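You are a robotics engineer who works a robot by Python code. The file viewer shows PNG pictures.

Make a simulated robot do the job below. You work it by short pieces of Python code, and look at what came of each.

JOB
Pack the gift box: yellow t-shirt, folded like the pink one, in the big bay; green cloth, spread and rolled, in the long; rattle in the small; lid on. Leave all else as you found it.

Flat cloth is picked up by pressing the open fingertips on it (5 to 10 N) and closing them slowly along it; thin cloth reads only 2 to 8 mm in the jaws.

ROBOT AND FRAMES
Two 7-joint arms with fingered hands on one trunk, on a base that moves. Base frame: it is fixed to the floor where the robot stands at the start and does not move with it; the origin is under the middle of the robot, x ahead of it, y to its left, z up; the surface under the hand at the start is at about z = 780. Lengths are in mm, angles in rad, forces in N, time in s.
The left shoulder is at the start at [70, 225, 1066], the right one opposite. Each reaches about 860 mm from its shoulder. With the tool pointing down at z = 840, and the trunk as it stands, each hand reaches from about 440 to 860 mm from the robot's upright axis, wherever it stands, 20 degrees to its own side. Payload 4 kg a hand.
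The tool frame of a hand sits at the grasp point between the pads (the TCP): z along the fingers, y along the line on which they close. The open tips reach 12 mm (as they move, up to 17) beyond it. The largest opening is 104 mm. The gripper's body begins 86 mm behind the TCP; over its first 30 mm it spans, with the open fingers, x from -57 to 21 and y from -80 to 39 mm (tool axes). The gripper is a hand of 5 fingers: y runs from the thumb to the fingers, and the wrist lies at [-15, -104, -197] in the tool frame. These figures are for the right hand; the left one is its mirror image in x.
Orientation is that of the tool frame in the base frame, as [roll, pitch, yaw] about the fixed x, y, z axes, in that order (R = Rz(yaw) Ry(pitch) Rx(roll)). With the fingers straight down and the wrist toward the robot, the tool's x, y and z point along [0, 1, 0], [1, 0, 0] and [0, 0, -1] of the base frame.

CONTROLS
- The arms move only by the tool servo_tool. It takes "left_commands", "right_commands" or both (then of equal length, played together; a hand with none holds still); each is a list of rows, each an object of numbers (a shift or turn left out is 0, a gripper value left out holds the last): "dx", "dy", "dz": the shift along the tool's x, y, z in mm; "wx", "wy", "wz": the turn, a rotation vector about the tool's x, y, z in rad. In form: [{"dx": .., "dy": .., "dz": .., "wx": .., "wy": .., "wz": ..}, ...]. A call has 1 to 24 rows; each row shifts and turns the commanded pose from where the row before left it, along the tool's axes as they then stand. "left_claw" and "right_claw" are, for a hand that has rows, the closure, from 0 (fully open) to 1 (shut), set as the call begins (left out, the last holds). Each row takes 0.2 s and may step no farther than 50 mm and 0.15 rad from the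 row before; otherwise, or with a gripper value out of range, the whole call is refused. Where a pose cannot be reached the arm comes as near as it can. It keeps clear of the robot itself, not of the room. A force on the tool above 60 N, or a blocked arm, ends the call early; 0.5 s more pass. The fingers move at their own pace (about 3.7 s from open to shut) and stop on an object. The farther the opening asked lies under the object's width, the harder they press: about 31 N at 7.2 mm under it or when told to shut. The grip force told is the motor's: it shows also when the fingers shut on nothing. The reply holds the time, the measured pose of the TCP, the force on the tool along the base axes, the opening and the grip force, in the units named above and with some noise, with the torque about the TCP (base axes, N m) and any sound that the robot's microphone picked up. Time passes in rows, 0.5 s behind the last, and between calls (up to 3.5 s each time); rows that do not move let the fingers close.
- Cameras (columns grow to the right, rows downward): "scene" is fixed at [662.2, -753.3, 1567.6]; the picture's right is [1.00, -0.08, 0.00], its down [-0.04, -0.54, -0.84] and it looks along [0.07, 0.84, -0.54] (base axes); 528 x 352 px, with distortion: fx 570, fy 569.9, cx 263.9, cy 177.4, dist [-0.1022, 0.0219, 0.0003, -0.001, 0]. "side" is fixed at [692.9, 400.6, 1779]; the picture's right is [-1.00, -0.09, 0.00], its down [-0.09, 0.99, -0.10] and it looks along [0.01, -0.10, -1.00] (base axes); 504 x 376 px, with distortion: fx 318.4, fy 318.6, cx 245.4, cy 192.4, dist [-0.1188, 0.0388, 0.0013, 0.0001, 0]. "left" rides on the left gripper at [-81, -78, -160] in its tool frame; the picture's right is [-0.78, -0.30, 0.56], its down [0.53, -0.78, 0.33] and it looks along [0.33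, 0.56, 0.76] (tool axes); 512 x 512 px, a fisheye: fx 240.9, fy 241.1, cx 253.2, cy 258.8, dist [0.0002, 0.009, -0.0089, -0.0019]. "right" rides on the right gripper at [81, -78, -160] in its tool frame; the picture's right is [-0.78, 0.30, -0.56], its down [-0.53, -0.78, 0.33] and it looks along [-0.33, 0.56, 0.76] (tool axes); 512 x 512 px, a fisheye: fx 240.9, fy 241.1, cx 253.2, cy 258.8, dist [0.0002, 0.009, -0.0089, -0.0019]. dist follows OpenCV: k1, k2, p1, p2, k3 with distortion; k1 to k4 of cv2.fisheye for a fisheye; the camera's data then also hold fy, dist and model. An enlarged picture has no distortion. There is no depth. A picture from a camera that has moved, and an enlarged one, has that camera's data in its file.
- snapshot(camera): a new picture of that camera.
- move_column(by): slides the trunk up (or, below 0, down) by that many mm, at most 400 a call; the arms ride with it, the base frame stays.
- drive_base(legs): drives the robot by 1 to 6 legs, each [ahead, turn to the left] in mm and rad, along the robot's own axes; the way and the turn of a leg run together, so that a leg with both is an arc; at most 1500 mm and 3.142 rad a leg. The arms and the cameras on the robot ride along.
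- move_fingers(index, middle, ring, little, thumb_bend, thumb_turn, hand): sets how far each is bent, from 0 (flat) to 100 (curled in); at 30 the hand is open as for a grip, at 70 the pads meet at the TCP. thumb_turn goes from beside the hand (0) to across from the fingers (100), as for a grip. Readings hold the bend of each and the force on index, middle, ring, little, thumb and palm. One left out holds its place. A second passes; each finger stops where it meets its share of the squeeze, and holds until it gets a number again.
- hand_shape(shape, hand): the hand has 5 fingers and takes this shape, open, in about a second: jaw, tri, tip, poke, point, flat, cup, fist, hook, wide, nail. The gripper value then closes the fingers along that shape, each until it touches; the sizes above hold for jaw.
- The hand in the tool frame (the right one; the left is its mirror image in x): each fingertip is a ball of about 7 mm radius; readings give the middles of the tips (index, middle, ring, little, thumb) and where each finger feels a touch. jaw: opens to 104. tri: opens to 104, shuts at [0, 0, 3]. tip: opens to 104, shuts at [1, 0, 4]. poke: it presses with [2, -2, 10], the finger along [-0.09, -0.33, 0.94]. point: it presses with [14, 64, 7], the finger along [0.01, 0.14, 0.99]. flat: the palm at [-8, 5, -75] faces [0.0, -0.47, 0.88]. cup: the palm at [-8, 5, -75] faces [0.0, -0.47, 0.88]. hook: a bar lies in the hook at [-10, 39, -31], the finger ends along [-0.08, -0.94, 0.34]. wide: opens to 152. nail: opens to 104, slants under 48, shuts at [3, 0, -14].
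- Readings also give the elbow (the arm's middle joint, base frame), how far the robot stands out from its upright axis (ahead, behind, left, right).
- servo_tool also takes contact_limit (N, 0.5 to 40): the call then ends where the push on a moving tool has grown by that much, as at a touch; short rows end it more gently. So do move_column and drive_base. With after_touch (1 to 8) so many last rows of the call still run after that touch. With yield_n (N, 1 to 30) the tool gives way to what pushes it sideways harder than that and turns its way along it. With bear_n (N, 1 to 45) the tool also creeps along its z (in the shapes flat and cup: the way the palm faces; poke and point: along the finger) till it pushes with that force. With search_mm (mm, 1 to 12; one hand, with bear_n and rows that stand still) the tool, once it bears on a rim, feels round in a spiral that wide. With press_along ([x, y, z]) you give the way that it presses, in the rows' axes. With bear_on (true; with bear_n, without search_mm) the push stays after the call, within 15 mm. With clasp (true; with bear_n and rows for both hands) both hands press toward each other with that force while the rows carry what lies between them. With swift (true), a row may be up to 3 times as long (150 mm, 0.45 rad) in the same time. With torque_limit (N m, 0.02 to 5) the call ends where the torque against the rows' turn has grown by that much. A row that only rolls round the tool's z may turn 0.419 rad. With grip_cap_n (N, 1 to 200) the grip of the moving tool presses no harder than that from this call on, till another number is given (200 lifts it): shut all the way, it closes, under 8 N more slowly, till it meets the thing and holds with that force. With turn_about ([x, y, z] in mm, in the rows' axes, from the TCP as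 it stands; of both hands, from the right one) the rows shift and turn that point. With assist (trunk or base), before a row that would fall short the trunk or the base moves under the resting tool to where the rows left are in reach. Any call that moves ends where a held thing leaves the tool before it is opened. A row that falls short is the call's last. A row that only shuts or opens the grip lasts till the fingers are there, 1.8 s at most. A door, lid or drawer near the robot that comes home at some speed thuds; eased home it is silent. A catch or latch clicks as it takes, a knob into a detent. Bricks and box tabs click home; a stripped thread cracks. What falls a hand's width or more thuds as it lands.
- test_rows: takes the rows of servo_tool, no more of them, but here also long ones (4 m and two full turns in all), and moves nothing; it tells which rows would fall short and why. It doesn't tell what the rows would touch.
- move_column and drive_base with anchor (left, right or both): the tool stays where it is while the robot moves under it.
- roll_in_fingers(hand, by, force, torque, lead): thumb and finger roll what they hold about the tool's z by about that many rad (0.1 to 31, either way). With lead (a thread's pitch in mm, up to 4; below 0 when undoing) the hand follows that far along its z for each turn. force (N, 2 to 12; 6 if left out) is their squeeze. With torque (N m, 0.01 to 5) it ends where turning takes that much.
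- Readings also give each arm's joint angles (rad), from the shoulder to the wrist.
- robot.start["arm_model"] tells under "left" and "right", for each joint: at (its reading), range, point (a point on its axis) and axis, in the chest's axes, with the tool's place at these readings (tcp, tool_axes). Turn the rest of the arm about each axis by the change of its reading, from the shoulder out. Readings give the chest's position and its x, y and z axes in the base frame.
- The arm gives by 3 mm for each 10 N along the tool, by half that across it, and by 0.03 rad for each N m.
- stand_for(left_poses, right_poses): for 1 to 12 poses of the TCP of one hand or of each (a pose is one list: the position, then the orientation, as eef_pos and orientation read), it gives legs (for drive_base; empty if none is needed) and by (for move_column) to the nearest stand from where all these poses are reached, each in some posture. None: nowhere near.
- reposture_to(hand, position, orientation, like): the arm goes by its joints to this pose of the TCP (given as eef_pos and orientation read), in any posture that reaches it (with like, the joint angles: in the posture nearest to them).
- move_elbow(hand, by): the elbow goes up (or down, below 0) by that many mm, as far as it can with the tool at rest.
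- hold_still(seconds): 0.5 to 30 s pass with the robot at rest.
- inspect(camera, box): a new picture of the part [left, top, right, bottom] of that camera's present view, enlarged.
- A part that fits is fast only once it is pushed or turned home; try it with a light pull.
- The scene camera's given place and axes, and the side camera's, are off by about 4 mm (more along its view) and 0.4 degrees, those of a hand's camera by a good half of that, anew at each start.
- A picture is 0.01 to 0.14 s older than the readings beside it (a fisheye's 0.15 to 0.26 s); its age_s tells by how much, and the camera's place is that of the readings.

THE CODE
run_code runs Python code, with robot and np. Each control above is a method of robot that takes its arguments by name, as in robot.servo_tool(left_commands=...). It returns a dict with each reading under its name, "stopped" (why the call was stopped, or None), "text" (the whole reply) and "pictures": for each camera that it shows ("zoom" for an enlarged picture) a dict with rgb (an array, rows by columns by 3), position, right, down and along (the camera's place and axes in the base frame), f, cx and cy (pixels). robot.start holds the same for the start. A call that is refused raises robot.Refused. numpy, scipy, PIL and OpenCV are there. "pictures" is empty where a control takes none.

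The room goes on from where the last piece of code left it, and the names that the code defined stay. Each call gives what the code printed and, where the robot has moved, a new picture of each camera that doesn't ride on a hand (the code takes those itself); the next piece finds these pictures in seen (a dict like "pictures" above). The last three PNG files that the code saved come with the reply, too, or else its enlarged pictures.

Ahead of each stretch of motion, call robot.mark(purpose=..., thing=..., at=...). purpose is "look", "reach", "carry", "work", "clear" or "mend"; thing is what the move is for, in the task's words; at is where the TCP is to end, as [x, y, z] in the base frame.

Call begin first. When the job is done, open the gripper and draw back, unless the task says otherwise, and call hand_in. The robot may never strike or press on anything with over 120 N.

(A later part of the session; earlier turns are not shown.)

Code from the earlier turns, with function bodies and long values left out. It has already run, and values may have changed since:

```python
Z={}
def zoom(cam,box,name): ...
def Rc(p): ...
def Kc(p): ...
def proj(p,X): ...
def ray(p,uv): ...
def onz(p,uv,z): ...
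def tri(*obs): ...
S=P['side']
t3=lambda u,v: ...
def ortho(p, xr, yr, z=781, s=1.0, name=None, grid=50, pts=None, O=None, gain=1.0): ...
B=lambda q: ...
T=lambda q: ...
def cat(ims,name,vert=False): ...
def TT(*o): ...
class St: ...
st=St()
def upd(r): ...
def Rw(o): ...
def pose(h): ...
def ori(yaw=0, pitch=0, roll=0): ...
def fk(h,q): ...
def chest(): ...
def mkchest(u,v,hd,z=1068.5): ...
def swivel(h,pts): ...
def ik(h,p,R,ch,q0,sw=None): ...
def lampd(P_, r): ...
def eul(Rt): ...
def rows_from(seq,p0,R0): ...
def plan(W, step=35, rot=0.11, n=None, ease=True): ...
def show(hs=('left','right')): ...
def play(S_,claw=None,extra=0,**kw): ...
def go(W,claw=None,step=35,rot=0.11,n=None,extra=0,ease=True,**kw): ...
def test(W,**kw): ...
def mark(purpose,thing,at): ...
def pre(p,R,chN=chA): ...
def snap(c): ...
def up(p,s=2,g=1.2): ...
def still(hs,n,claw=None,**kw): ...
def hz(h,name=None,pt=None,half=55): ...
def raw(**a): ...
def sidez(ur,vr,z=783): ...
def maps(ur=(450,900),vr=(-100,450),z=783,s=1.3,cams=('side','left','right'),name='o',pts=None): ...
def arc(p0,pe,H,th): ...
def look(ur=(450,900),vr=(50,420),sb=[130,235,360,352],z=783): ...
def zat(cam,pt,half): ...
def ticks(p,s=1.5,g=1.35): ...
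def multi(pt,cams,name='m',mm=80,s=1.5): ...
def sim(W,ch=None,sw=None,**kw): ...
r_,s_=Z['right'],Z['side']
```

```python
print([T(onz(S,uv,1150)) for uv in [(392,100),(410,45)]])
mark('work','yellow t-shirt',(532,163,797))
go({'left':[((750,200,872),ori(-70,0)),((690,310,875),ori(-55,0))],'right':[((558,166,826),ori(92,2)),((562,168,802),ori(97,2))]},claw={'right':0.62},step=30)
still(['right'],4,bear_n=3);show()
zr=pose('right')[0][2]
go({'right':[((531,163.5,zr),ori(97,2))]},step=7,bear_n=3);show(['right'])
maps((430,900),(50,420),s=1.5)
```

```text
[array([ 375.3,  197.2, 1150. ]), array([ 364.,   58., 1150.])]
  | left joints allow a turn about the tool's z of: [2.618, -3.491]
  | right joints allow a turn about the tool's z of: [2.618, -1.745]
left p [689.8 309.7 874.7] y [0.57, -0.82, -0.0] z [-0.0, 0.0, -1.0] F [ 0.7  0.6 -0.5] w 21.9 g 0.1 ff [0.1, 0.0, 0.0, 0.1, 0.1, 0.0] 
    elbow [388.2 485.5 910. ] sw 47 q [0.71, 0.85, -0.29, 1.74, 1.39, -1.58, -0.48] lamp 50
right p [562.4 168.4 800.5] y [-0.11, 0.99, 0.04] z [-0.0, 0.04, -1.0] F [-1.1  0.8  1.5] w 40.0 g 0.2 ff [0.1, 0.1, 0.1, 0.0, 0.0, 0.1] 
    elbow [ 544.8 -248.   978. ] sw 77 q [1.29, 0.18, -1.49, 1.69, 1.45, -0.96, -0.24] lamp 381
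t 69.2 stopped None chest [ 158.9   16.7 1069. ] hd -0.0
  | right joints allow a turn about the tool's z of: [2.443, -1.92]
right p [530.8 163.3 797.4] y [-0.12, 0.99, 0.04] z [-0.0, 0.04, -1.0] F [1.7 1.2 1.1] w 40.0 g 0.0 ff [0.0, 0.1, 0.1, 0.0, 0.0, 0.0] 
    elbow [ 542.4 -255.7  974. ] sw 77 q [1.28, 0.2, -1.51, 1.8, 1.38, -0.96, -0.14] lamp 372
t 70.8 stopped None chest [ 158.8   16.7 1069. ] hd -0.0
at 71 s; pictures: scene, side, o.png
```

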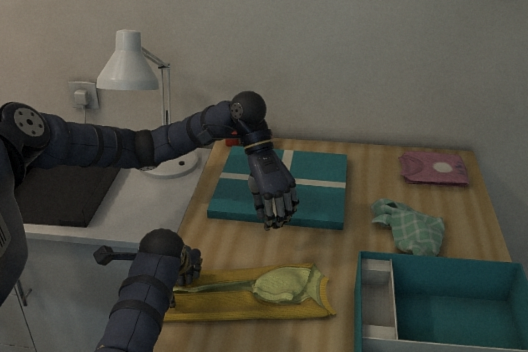

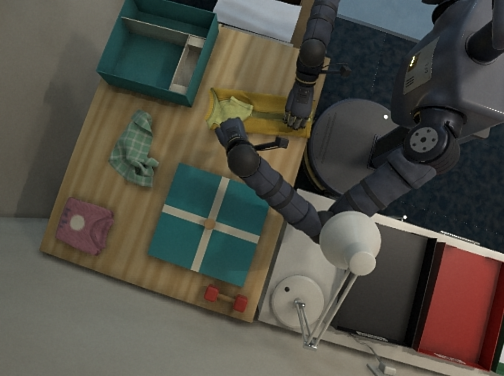

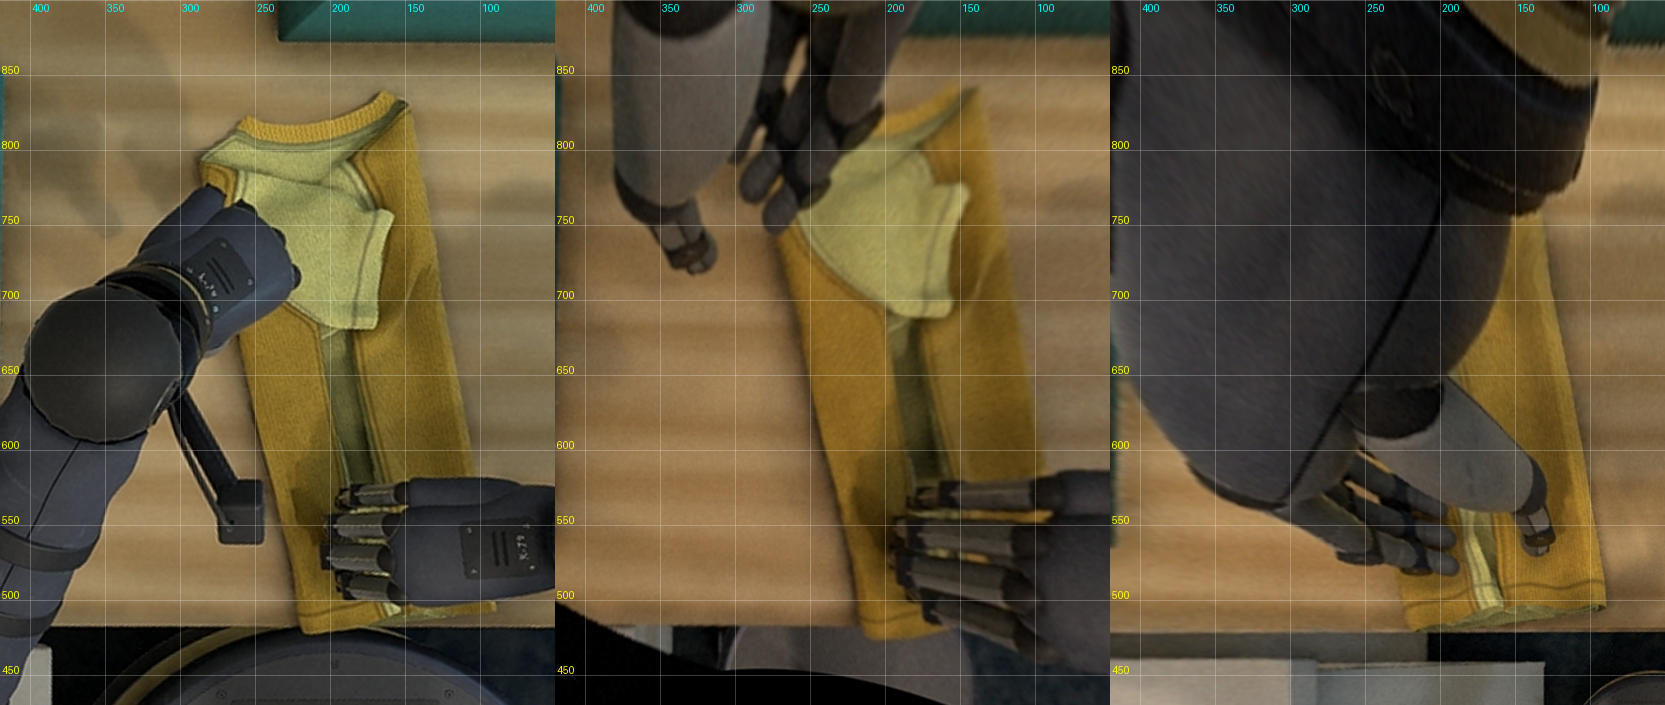

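```python
W={'left':[((700,335,878),ori(-48,0)),((745,410,875),ori(-22,0)),((760,430,870),ori(-15,0))],
   'right':[((548,160,835),ori(88,0)),((720,195,858),ori(28,-3)),((782,210,835),ori(9,-4))]}
sim(W);sim(W,sw=50);test(W)
```

```text
left maxerr 0.0 sw 47..47 lamp min 39 elbow zmin 914 q [0.76, 0.89, -0.27, 1.52, 1.06, -1.44, -0.1]
right maxerr 0.0 sw 78..82 lamp min 334 elbow zmin 988 q [1.47, -0.32, -1.49, 0.77, 0.95, -1.25, 1.01]
left maxerr 0.0 sw 50..50 lamp min 32 elbow zmin 923 q [0.77, 0.93, -0.32, 1.52, 1.09, -1.4, -0.08]
right maxerr 0.0 sw 50..50 lamp min 334 elbow zmin 884 q [1.27, -0.39, -1.04, 0.77, 0.47, -1.39, 0.84]
17 rows: every row is in reach
left fingertips at the last pose, as now bent (base frame): [[845.0, 251.0, 866.0], [853.0, 266.0, 866.0], [861.0, 281.0, 870.0], [869.0, 293.0, 882.0], [815.0, 273.0, 867.0]]
right fingertips at the last pose, as now bent (base frame): [[835.0, 50.0, 828.0], [833.0, 33.0, 828.0], [834.0, 16.0, 832.0], [836.0, 2.0, 844.0], [780.0, 46.0, 833.0]]
at 71 s; pictures: scene, side
```

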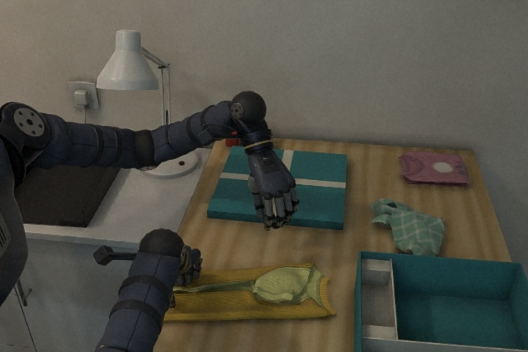

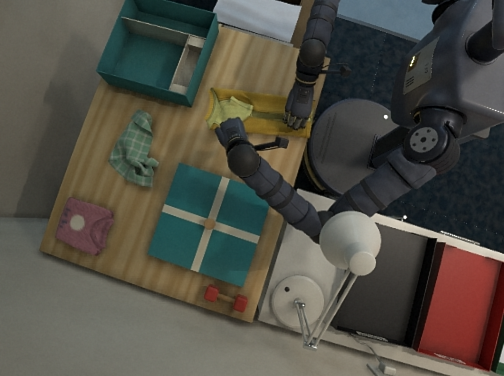

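```python
W={'left':[((700,335,868),ori(-48,0)),((750,400,850),ori(-22,0)),((770,420,842),ori(-15,0))],
   'right':[((548,160,835),ori(88,0)),((720,195,858),ori(28,-3)),((782,210,835),ori(9,-4))]}
mark('reach','yellow t-shirt',(782,210,797))
go(W,claw={'right':0.6});show()
maps((650,900),(100,330),s=2.4);
multi((790,205,790),['right','scene'],mm=75)
```

```text
| left joints allow a turn about the tool's z of: [1.396, -1.571]
  | right joints allow a turn about the tool's z of: [0.0, -1.047]
left p [770.2 420.1 841.3] y [0.97, -0.26, 0.0] z [0.0, -0.0, -1.0] F [ 0.9 -0.2  0.6] w 21.9 g 0.1 ff [0.0, 0.1, 0.0, 0.1, 0.0, 0.0] 
    elbow [387.6 488.4 914. ] sw 48 q [0.72, 0.86, -0.3, 1.5, 1.03, -1.36, -0.1] lamp 47
right p [781.5 211.3 833.6] y [0.98, 0.16, -0.08] z [-0.08, -0.02, -1.0] F [-1.8 -0.5  0.4] w 41.9 g 0.0 ff [0.0, 0.0, 0.0, 0.1, 0.0, 0.1] 
    elbow [ 533.1  -80.7 1043.9] sw 86 q [1.5, -0.34, -1.55, 0.74, 1.02, -1.22, 1.01] lamp 339
t 74.9 stopped None chest [ 158.8   16.6 1068.9] hd -0.0
at 75 s; pictures: scene, side, o.png, m.png
```

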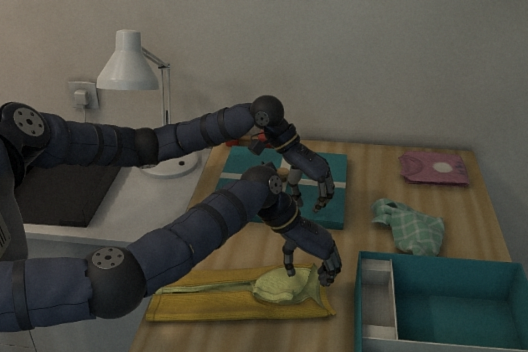

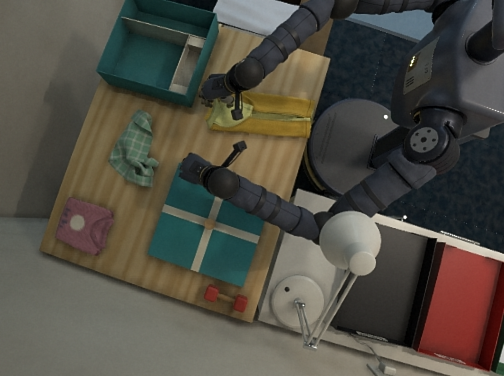

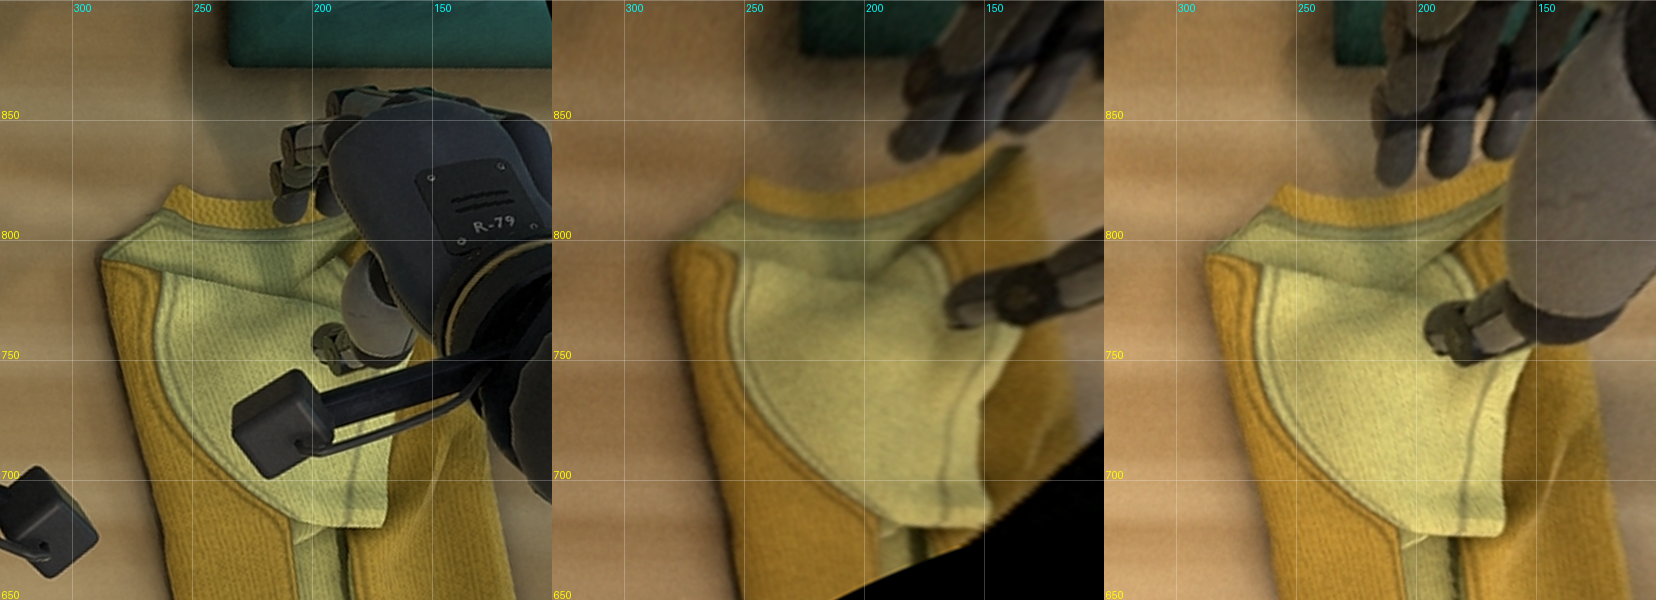

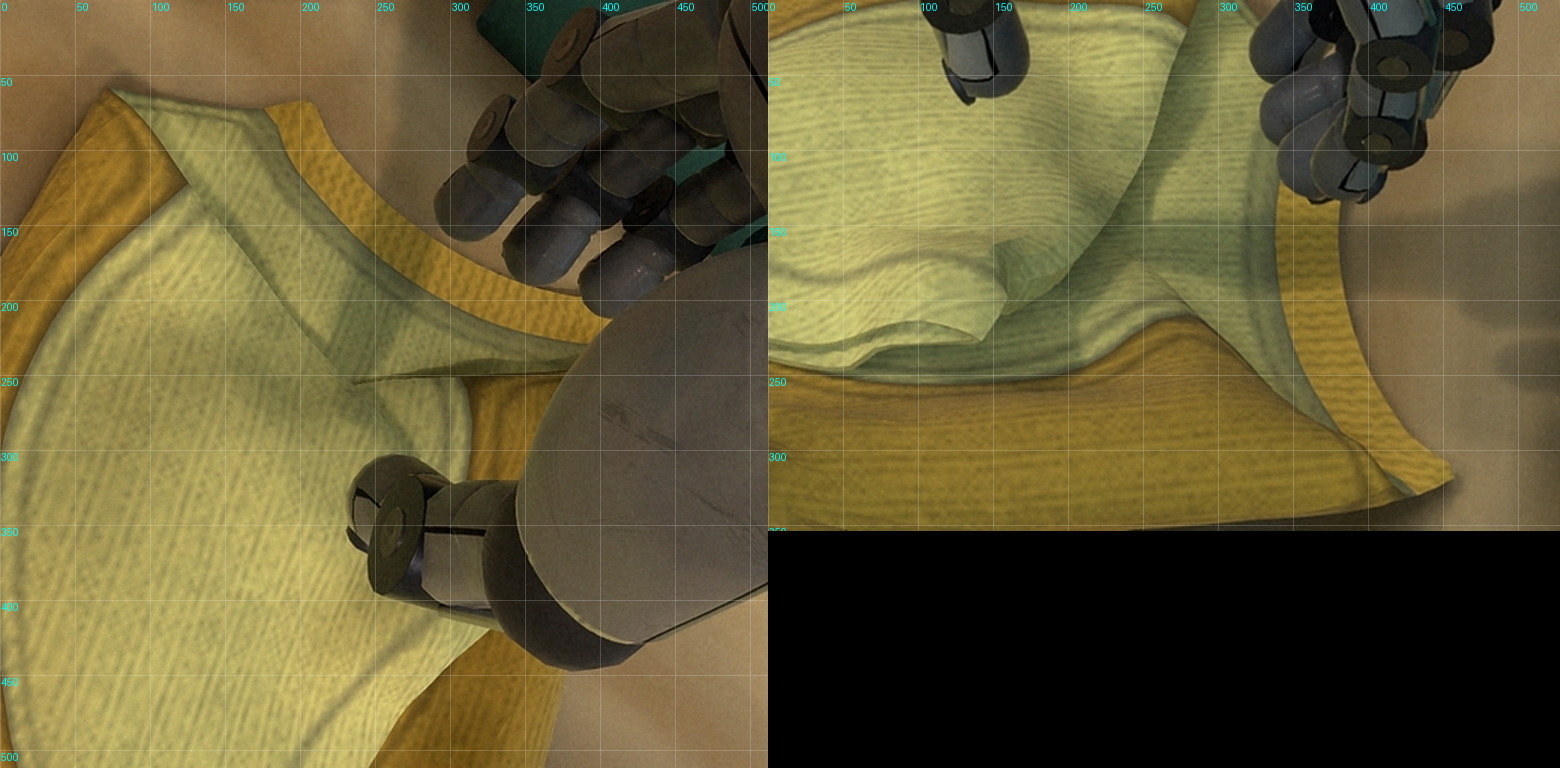

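```python
mark('reach','yellow t-shirt',(783,217,795))
go({'right':[((783,217,801),ori(9,-3))]},step=14)
still(['right'],7,bear_n=8);show(['right']);a=hz('right',half=70)
mark('work','yellow t-shirt',(783,217,795))
still(['right'],11,claw={'right':1},bear_n=8,grip_cap_n=14);show(['right']);print(st.r['right_fingertips'])
cat([a,hz('right',half=70)],'h')
multi((780,205,790),['left','scene'],mm=85)
```

```text
| right joints allow a turn about the tool's z of: [0.0, -1.047]
right p [782.1 217.3 795. ] y [0.99, 0.15, -0.05] z [-0.05, -0.01, -1.0] F [0.4 0.4 9. ] w 40.5 g 0.0 ff [0.1, 0.1, 0.0, 0.0, 0.1, 0.0] 
    elbow [ 527.6  -73.8 1022. ] sw 86 q [1.42, -0.36, -1.59, 0.71, 0.95, -1.15, 1.05] lamp 338
t 77.6 stopped None chest [ 158.    16.5 1068.9] hd -0.0
right p [781.7 216.8 794.1] y [0.99, 0.16, -0.05] z [-0.05, -0.01, -1.0] F [-1.   0.3  7.9] w 0.2 g 14.0 ff [0.0, 0.0, 0.1, 0.0, 0.1, 0.0] 
    elbow [ 527.8  -74.8 1021. ] sw 86 q [1.42, -0.35, -1.59, 0.72, 0.94, -1.15, 1.05] lamp 337
t 82.5 stopped None chest [ 157.8   16.5 1068.9] hd -0.0
[[5.8, -0.8, 2.8], [-12.0, -1.3, 3.4], [-28.2, -0.3, 0.0], [-41.5, 1.6, -11.1], [0.2, -15.1, 1.6]]
at 83 s; pictures: scene, side, h.png, m.png
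```

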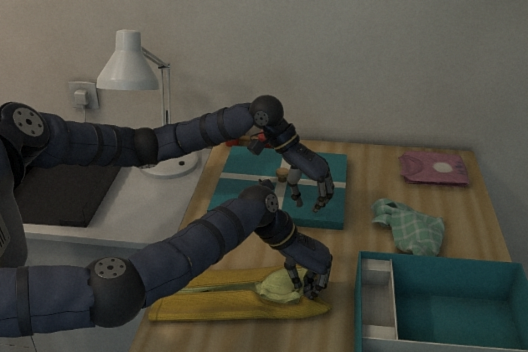

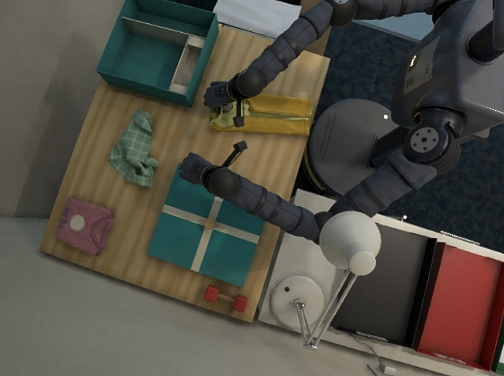

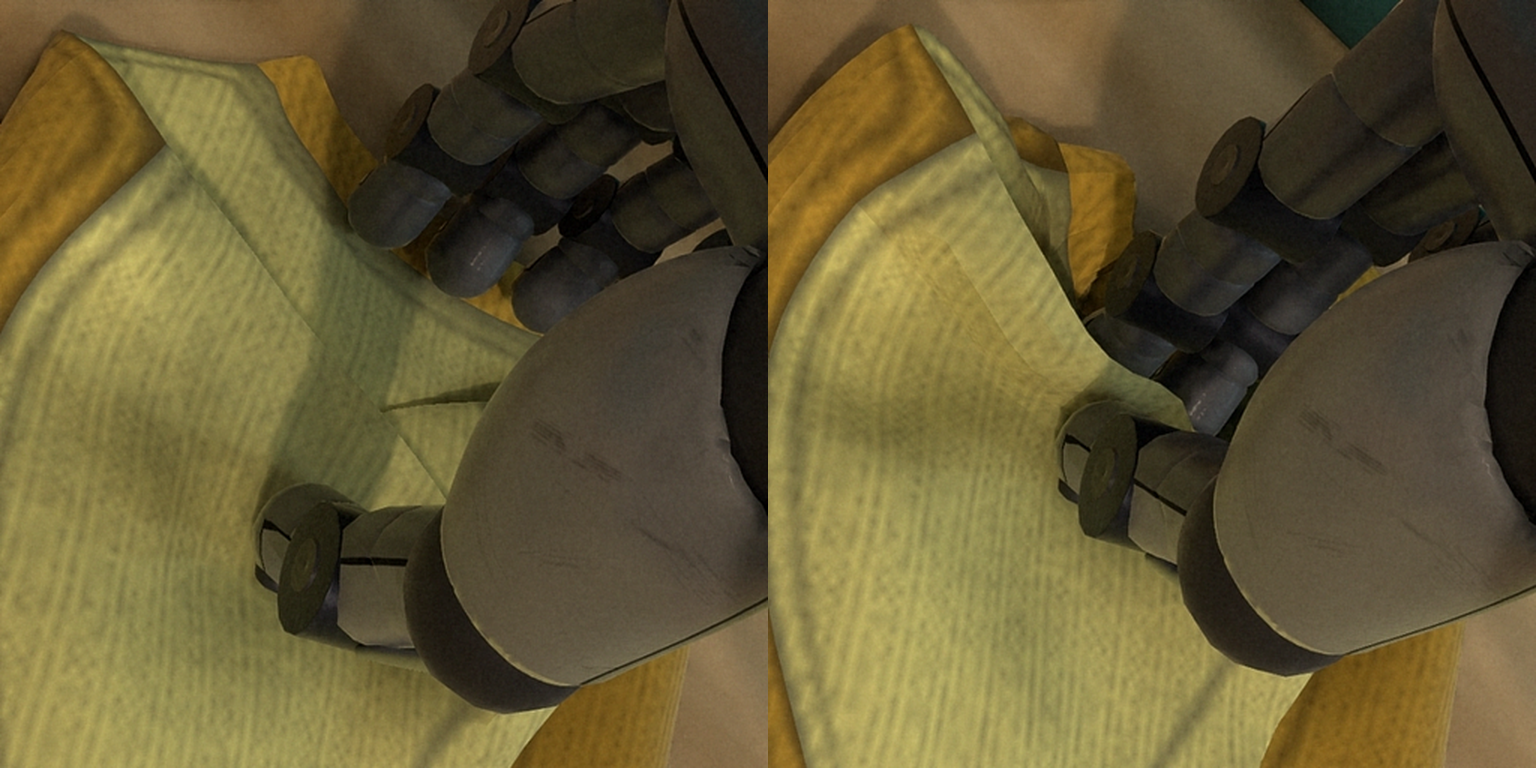

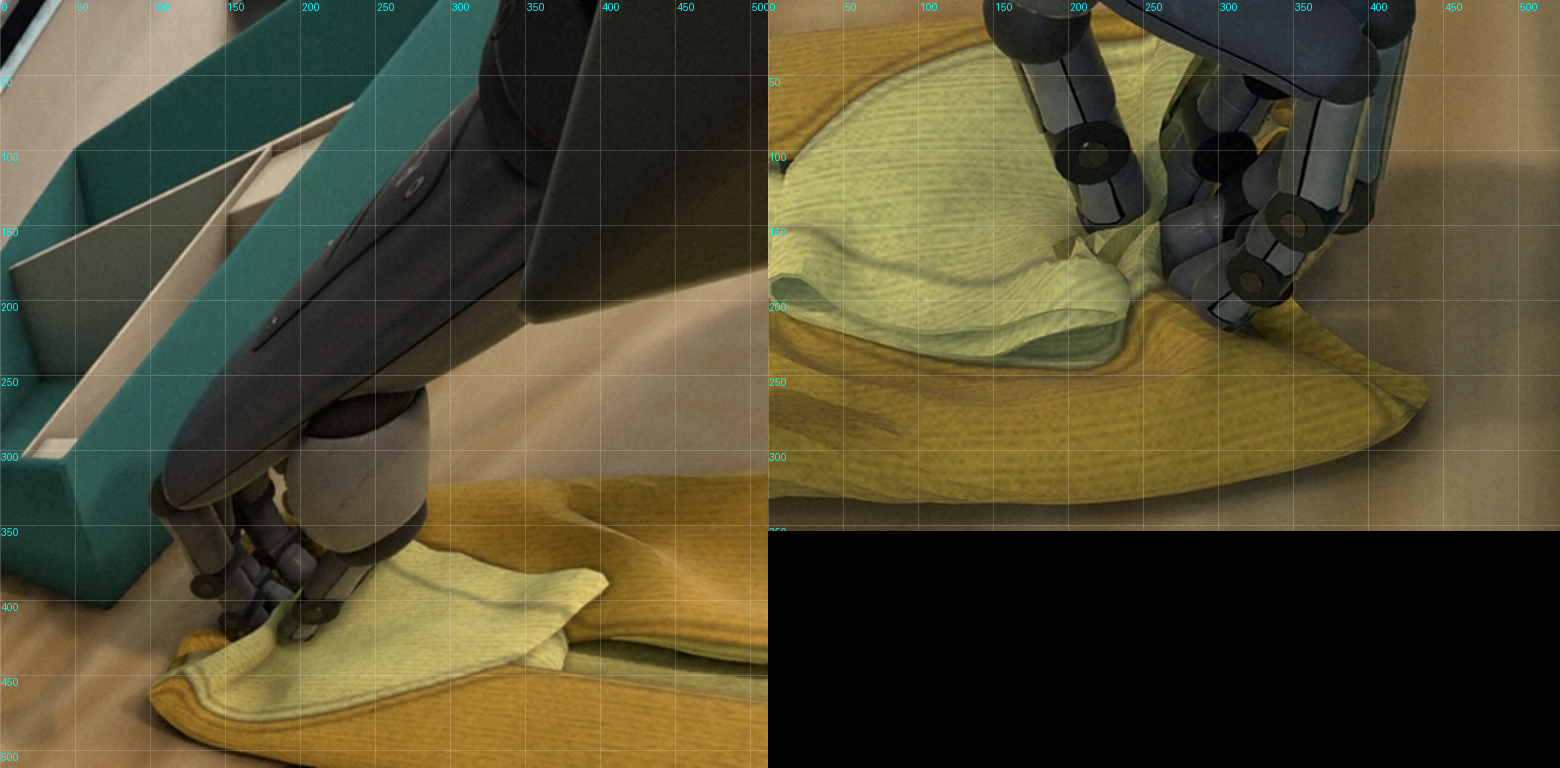

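```python
mark('work','yellow t-shirt',(515,160,812))
go({'right':[((779,216.5,810),ori(9,-3)),((765,214,842),ori(9,-2))]},step=10);show(['right'])
multi((770,205,815),['left','scene'],mm=110);multi((770,205,815),['right'],'m2',mm=110)
```

```text
| right joints allow a turn about the tool's z of: [0.175, -1.222]
right p [765.5 213.4 837.8] y [0.99, 0.15, -0.04] z [-0.04, -0.01, -1.0] F [ 1.1 -0.3 -1.6] w 0.0 g 13.5 ff [0.0, 0.0, 0.1, 0.0, 0.1, 0.0] 
    elbow [ 538.6  -97.  1042. ] sw 86 q [1.49, -0.28, -1.55, 0.91, 0.94, -1.27, 1.13] lamp 321
t 84.1 stopped None chest [ 158.8   16.8 1068.9] hd -0.0
at 84 s; pictures: scene, side, m.png, m2.png
```

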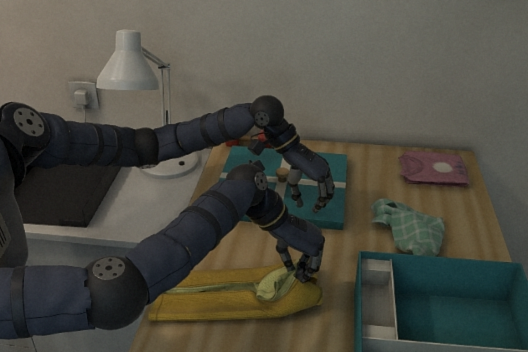

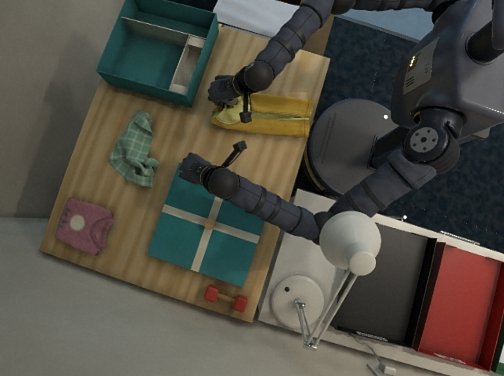

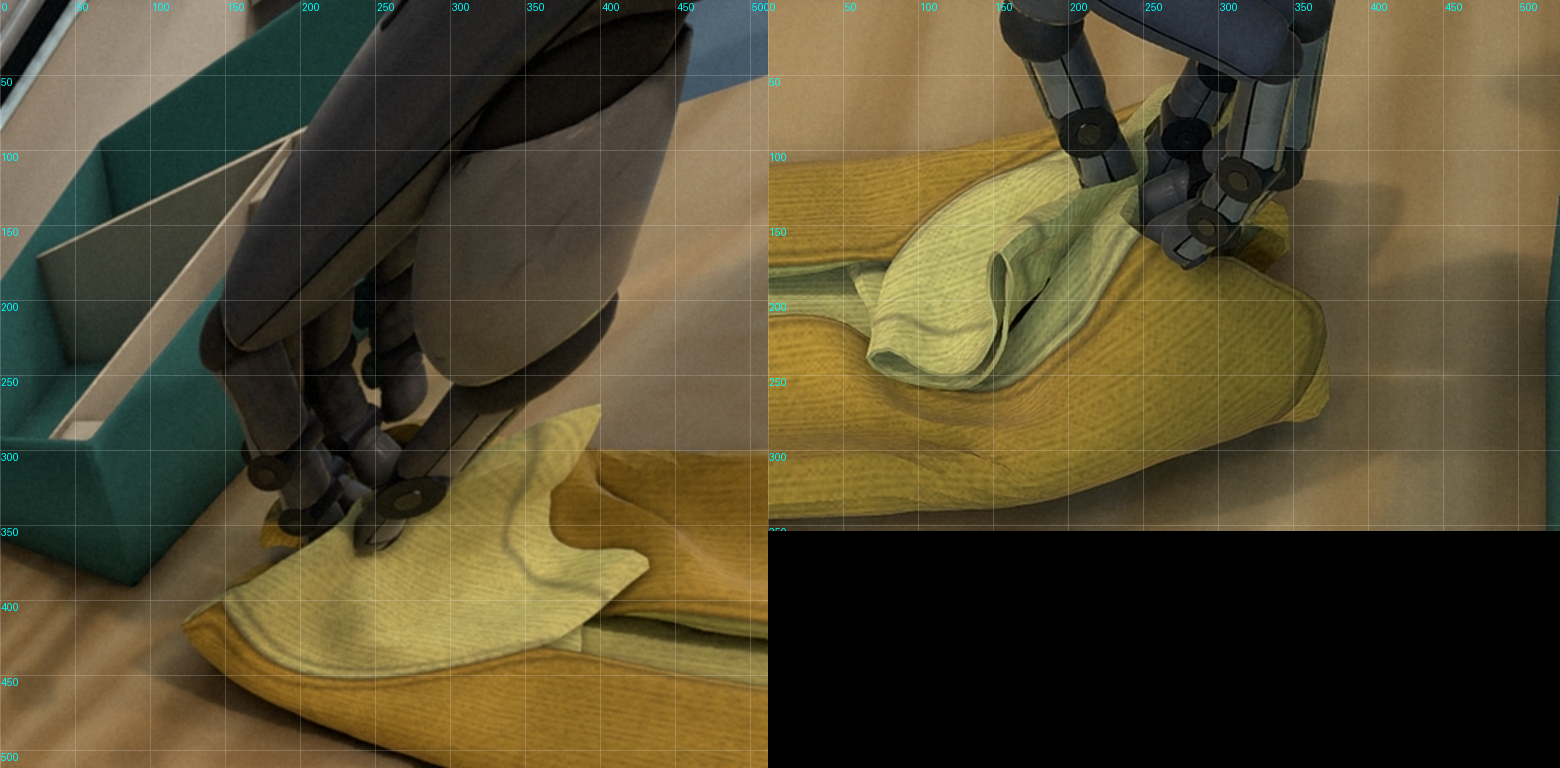

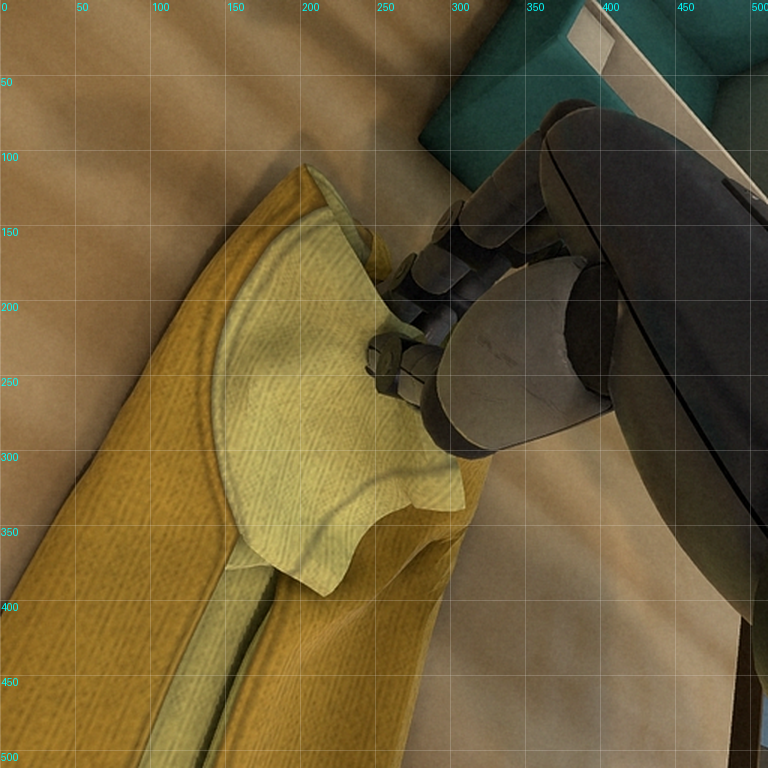

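```python
O_=np.array([486,156.]);ax=np.radians(9.3)
def SA(a,b,z): return np.array([O_[0]+a*np.cos(ax)-b*np.sin(ax),O_[1]+a*np.sin(ax)+b*np.cos(ax),z])
W={'right':[(SA(240,9,880),ori(9,4)),(SA(180,8,897),ori(9,12)),(SA(122,7,875),ori(9,21)),(SA(78,7,840),ori(9,28)),(SA(64,7,826),ori(9,30))]}
print([w[0] for w in W['right']]);sim(W);test(W)
```

```text
[array([721.4, 203.7, 880. ]), array([662.3, 193. , 897. ]), array([605.3, 182.6, 875. ]), array([561.8, 175.5, 840. ]), array([548. , 173.3, 826. ])]
right maxerr 0.0 sw 87..96 lamp min 248 elbow zmin 1027 q [1.47, -0.24, -1.92, 1.99, 0.34, -1.94, 2.05]
9 rows: every row is in reach
right fingertips at the last pose, as now bent (base frame): [[574.0, 59.0, 823.0], [573.0, 45.0, 821.0], [571.0, 28.0, 825.0], [566.0, 14.0, 837.0], [561.0, 57.0, 817.0]]
at 84 s; pictures: scene, side
```

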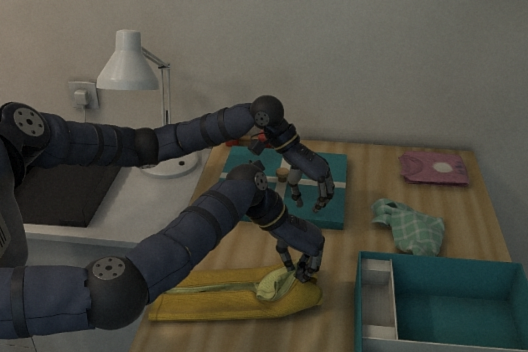

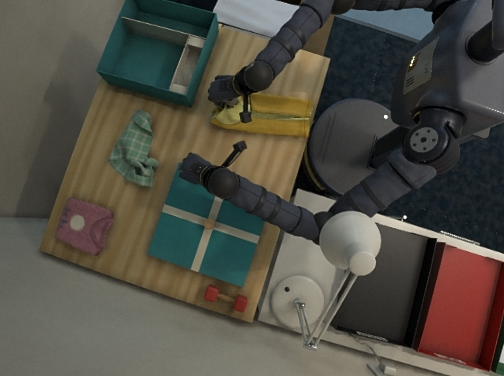

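```python
mark('work','yellow t-shirt',W['right'][-1][0])
go({'right':W['right'][:4]},step=20);show(['right'])
maps((430,900),(50,420),s=1.5)
multi((600,180,815),['left','scene'],mm=150)
```

```text
| right joints allow a turn about the tool's z of: [0.0, -1.745]
right p [562.4 175.6 839. ] y [0.87, 0.14, 0.47] z [0.47, 0.08, -0.88] F [1.9 0.2 2.6] w 0.0 g 13.3 ff [0.0, 0.1, 0.0, 0.0, 0.0, 0.0] 
    elbow [ 531.6 -141.4  953. ] sw 77 q [1.22, -0.14, -1.72, 1.97, 0.1, -1.96, 1.7] lamp 265
t 87.5 stopped None chest [ 158.9   16.8 1069. ] hd -0.0
at 88 s; pictures: scene, side, o.png, m.png
```

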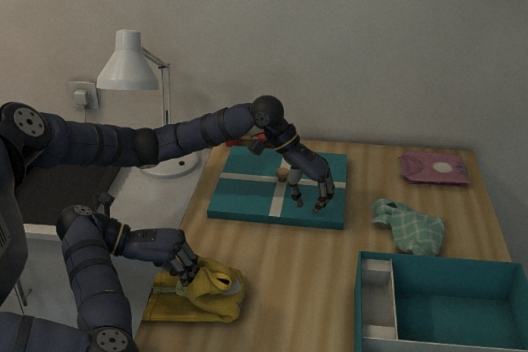

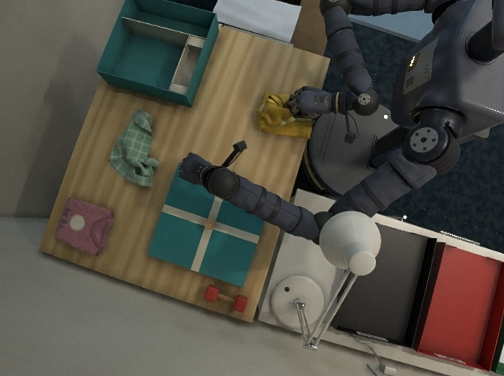

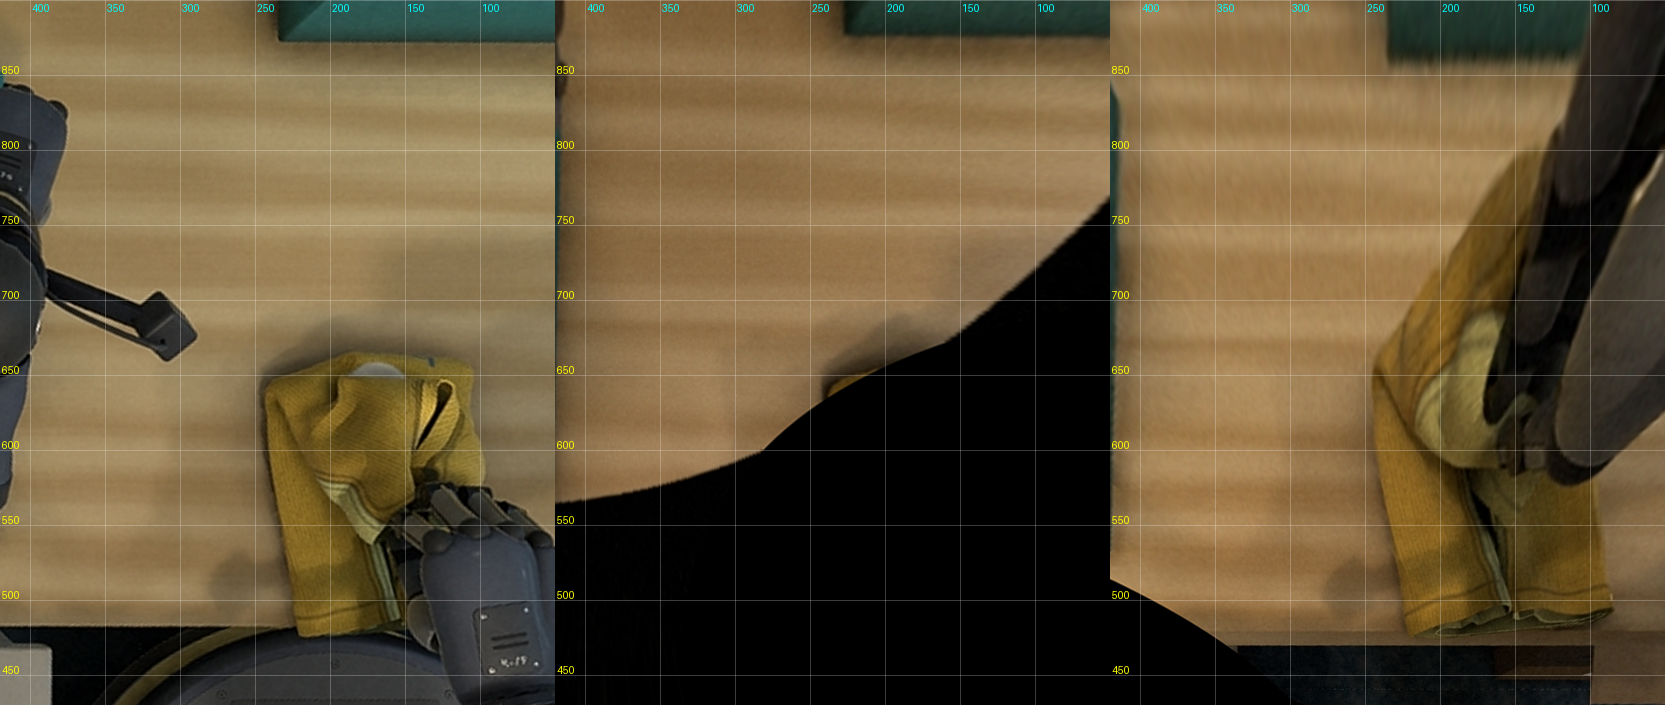

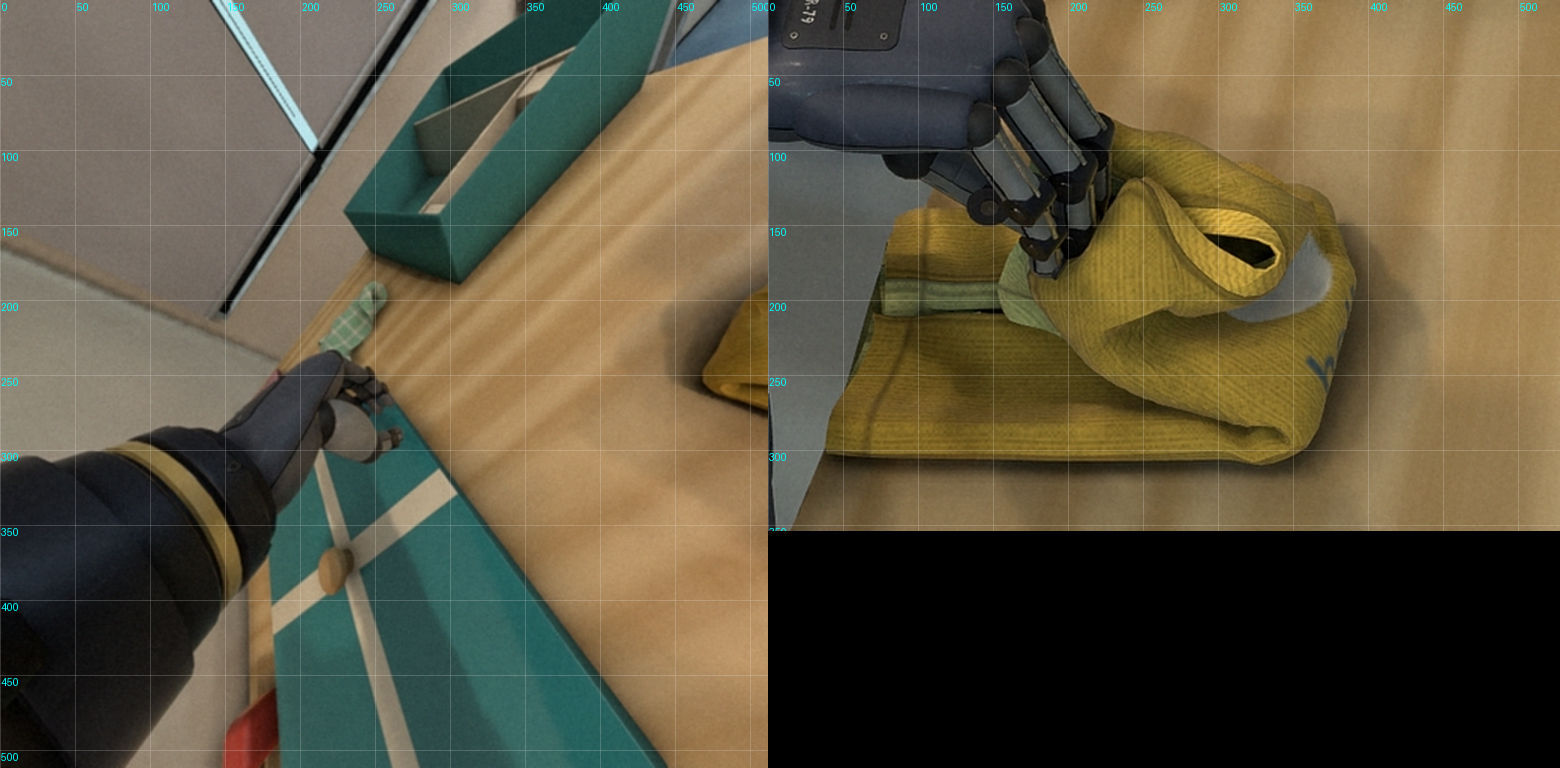

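```python
go({'right':[(SA(64,7,822),ori(9,28))]},step=9)
mark('clear','yellow t-shirt',SA(30,0,865))
go({'right':[(SA(58,7,825),ori(9,27))]},n=3,claw={'right':0.72})
go({'right':[(SA(40,4,838),ori(12,20)),(SA(34,-10,875),ori(20,8))]},step=14);show(['right'])
maps((430,730),(30,300),s=2.2,cams=('side','right'))
multi((590,175,810),['right','scene'],mm=120)
```

```text
| right joints allow a turn about the tool's z of: [0.0, -1.92]
  | right joints allow a turn about the tool's z of: [0.0, -3.491]
  | right joints allow a turn about the tool's z of: [1.222, -3.84]
right p [521.1 151.  874.8] y [0.93, 0.34, 0.14] z [0.13, 0.05, -0.99] F [-0.3  0.5 -0.6] w 26.7 g 0.1 ff [0.0, 0.0, 0.0, 0.0, 0.0, 0.1] 
    elbow [ 556.5 -177.1 1037. ] sw 85 q [1.48, -0.04, -1.56, 2.12, 0.72, -1.78, 1.7] lamp 289
t 92.0 stopped None chest [ 158.8   16.7 1068.7] hd -0.0
at 92 s; pictures: scene, side, o.png, m.png
```

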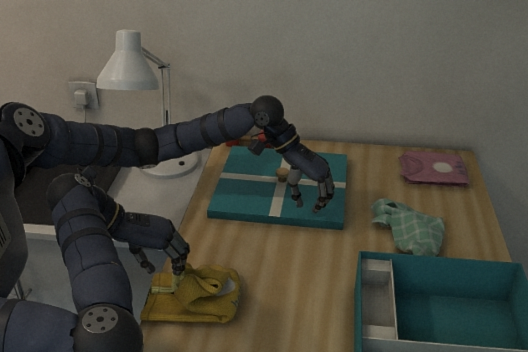

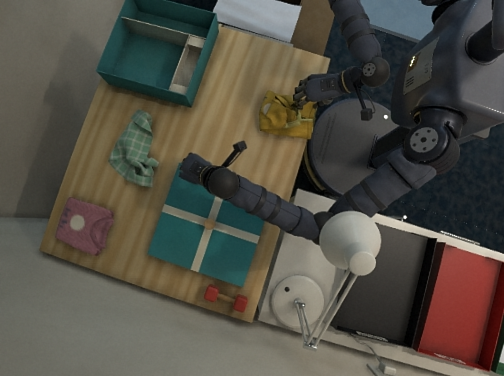

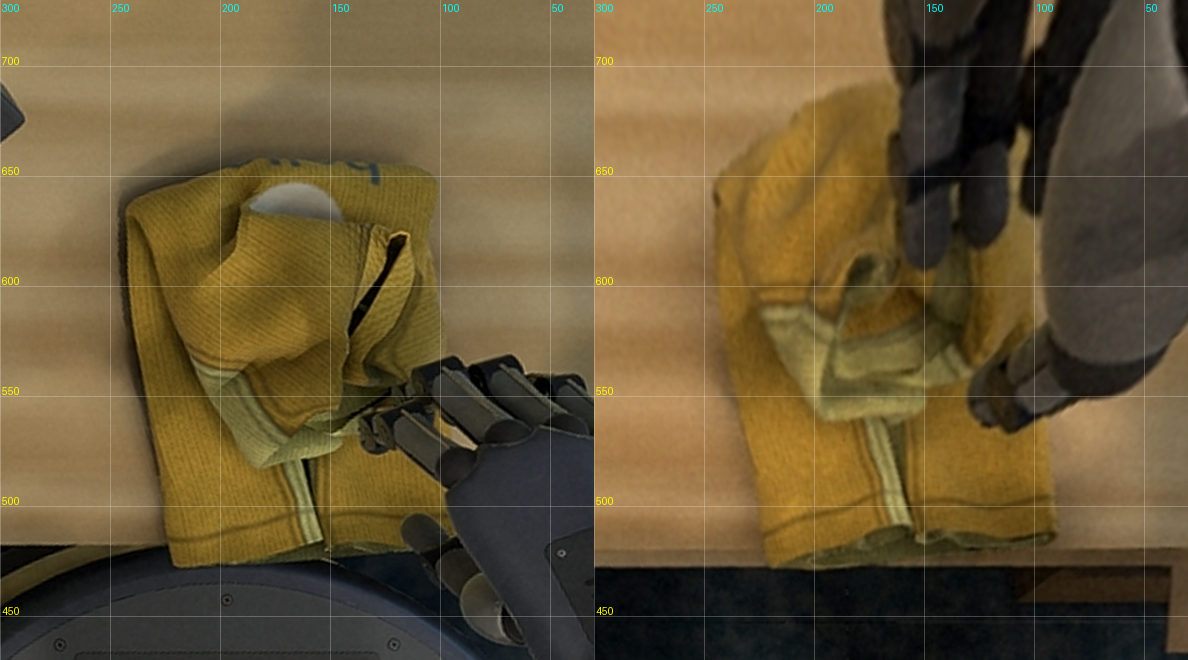

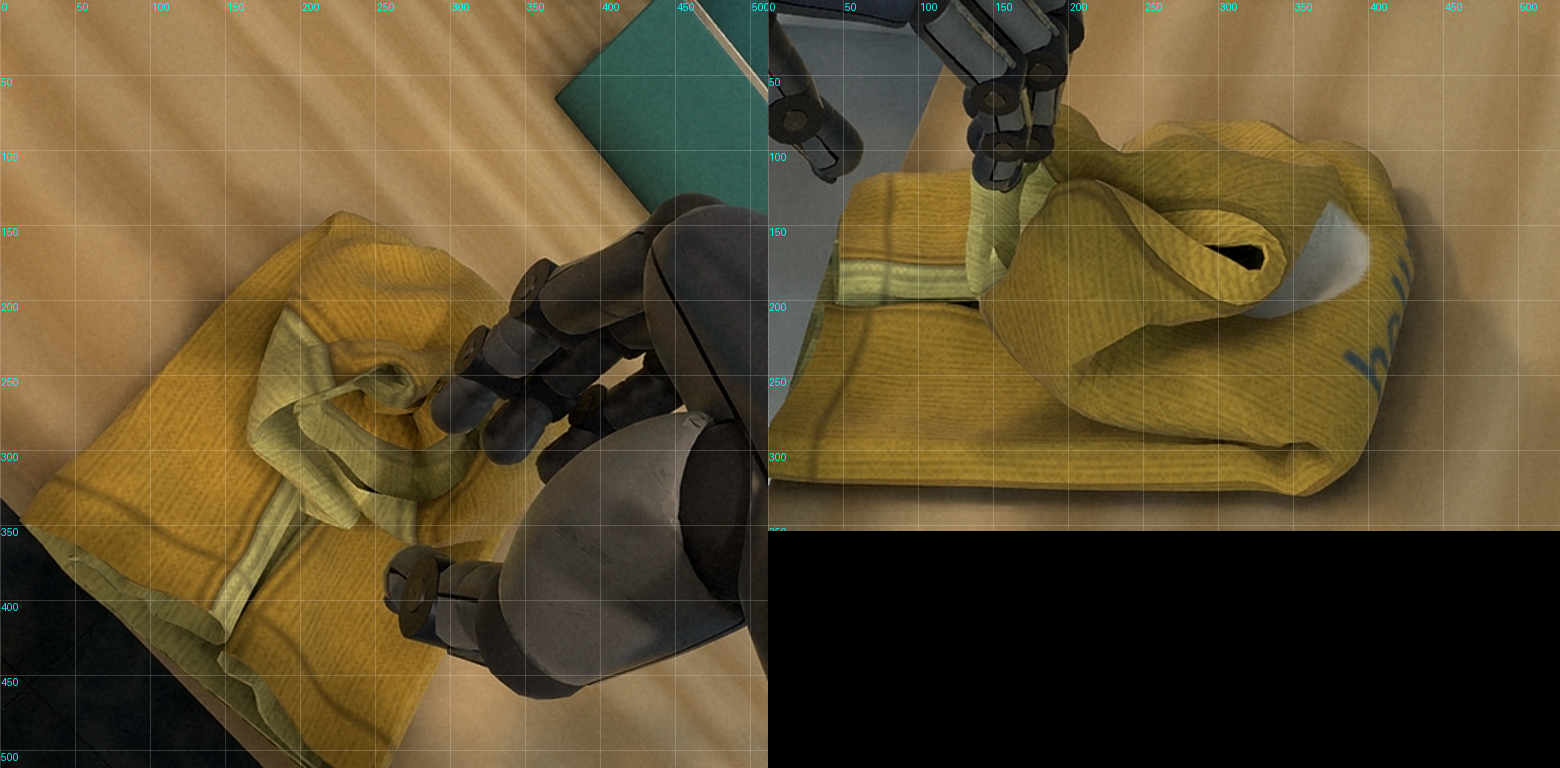

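```python
multi((585,170,820),['right'],'m',mm=80,s=2.2);multi((585,170,820),['scene'],'m2',mm=85,s=2.4);multi((585,170,820),['side'],'m3',mm=95,s=2.4)
```

```text
at 92 s; pictures: m.png, m2.png, m3.png
```

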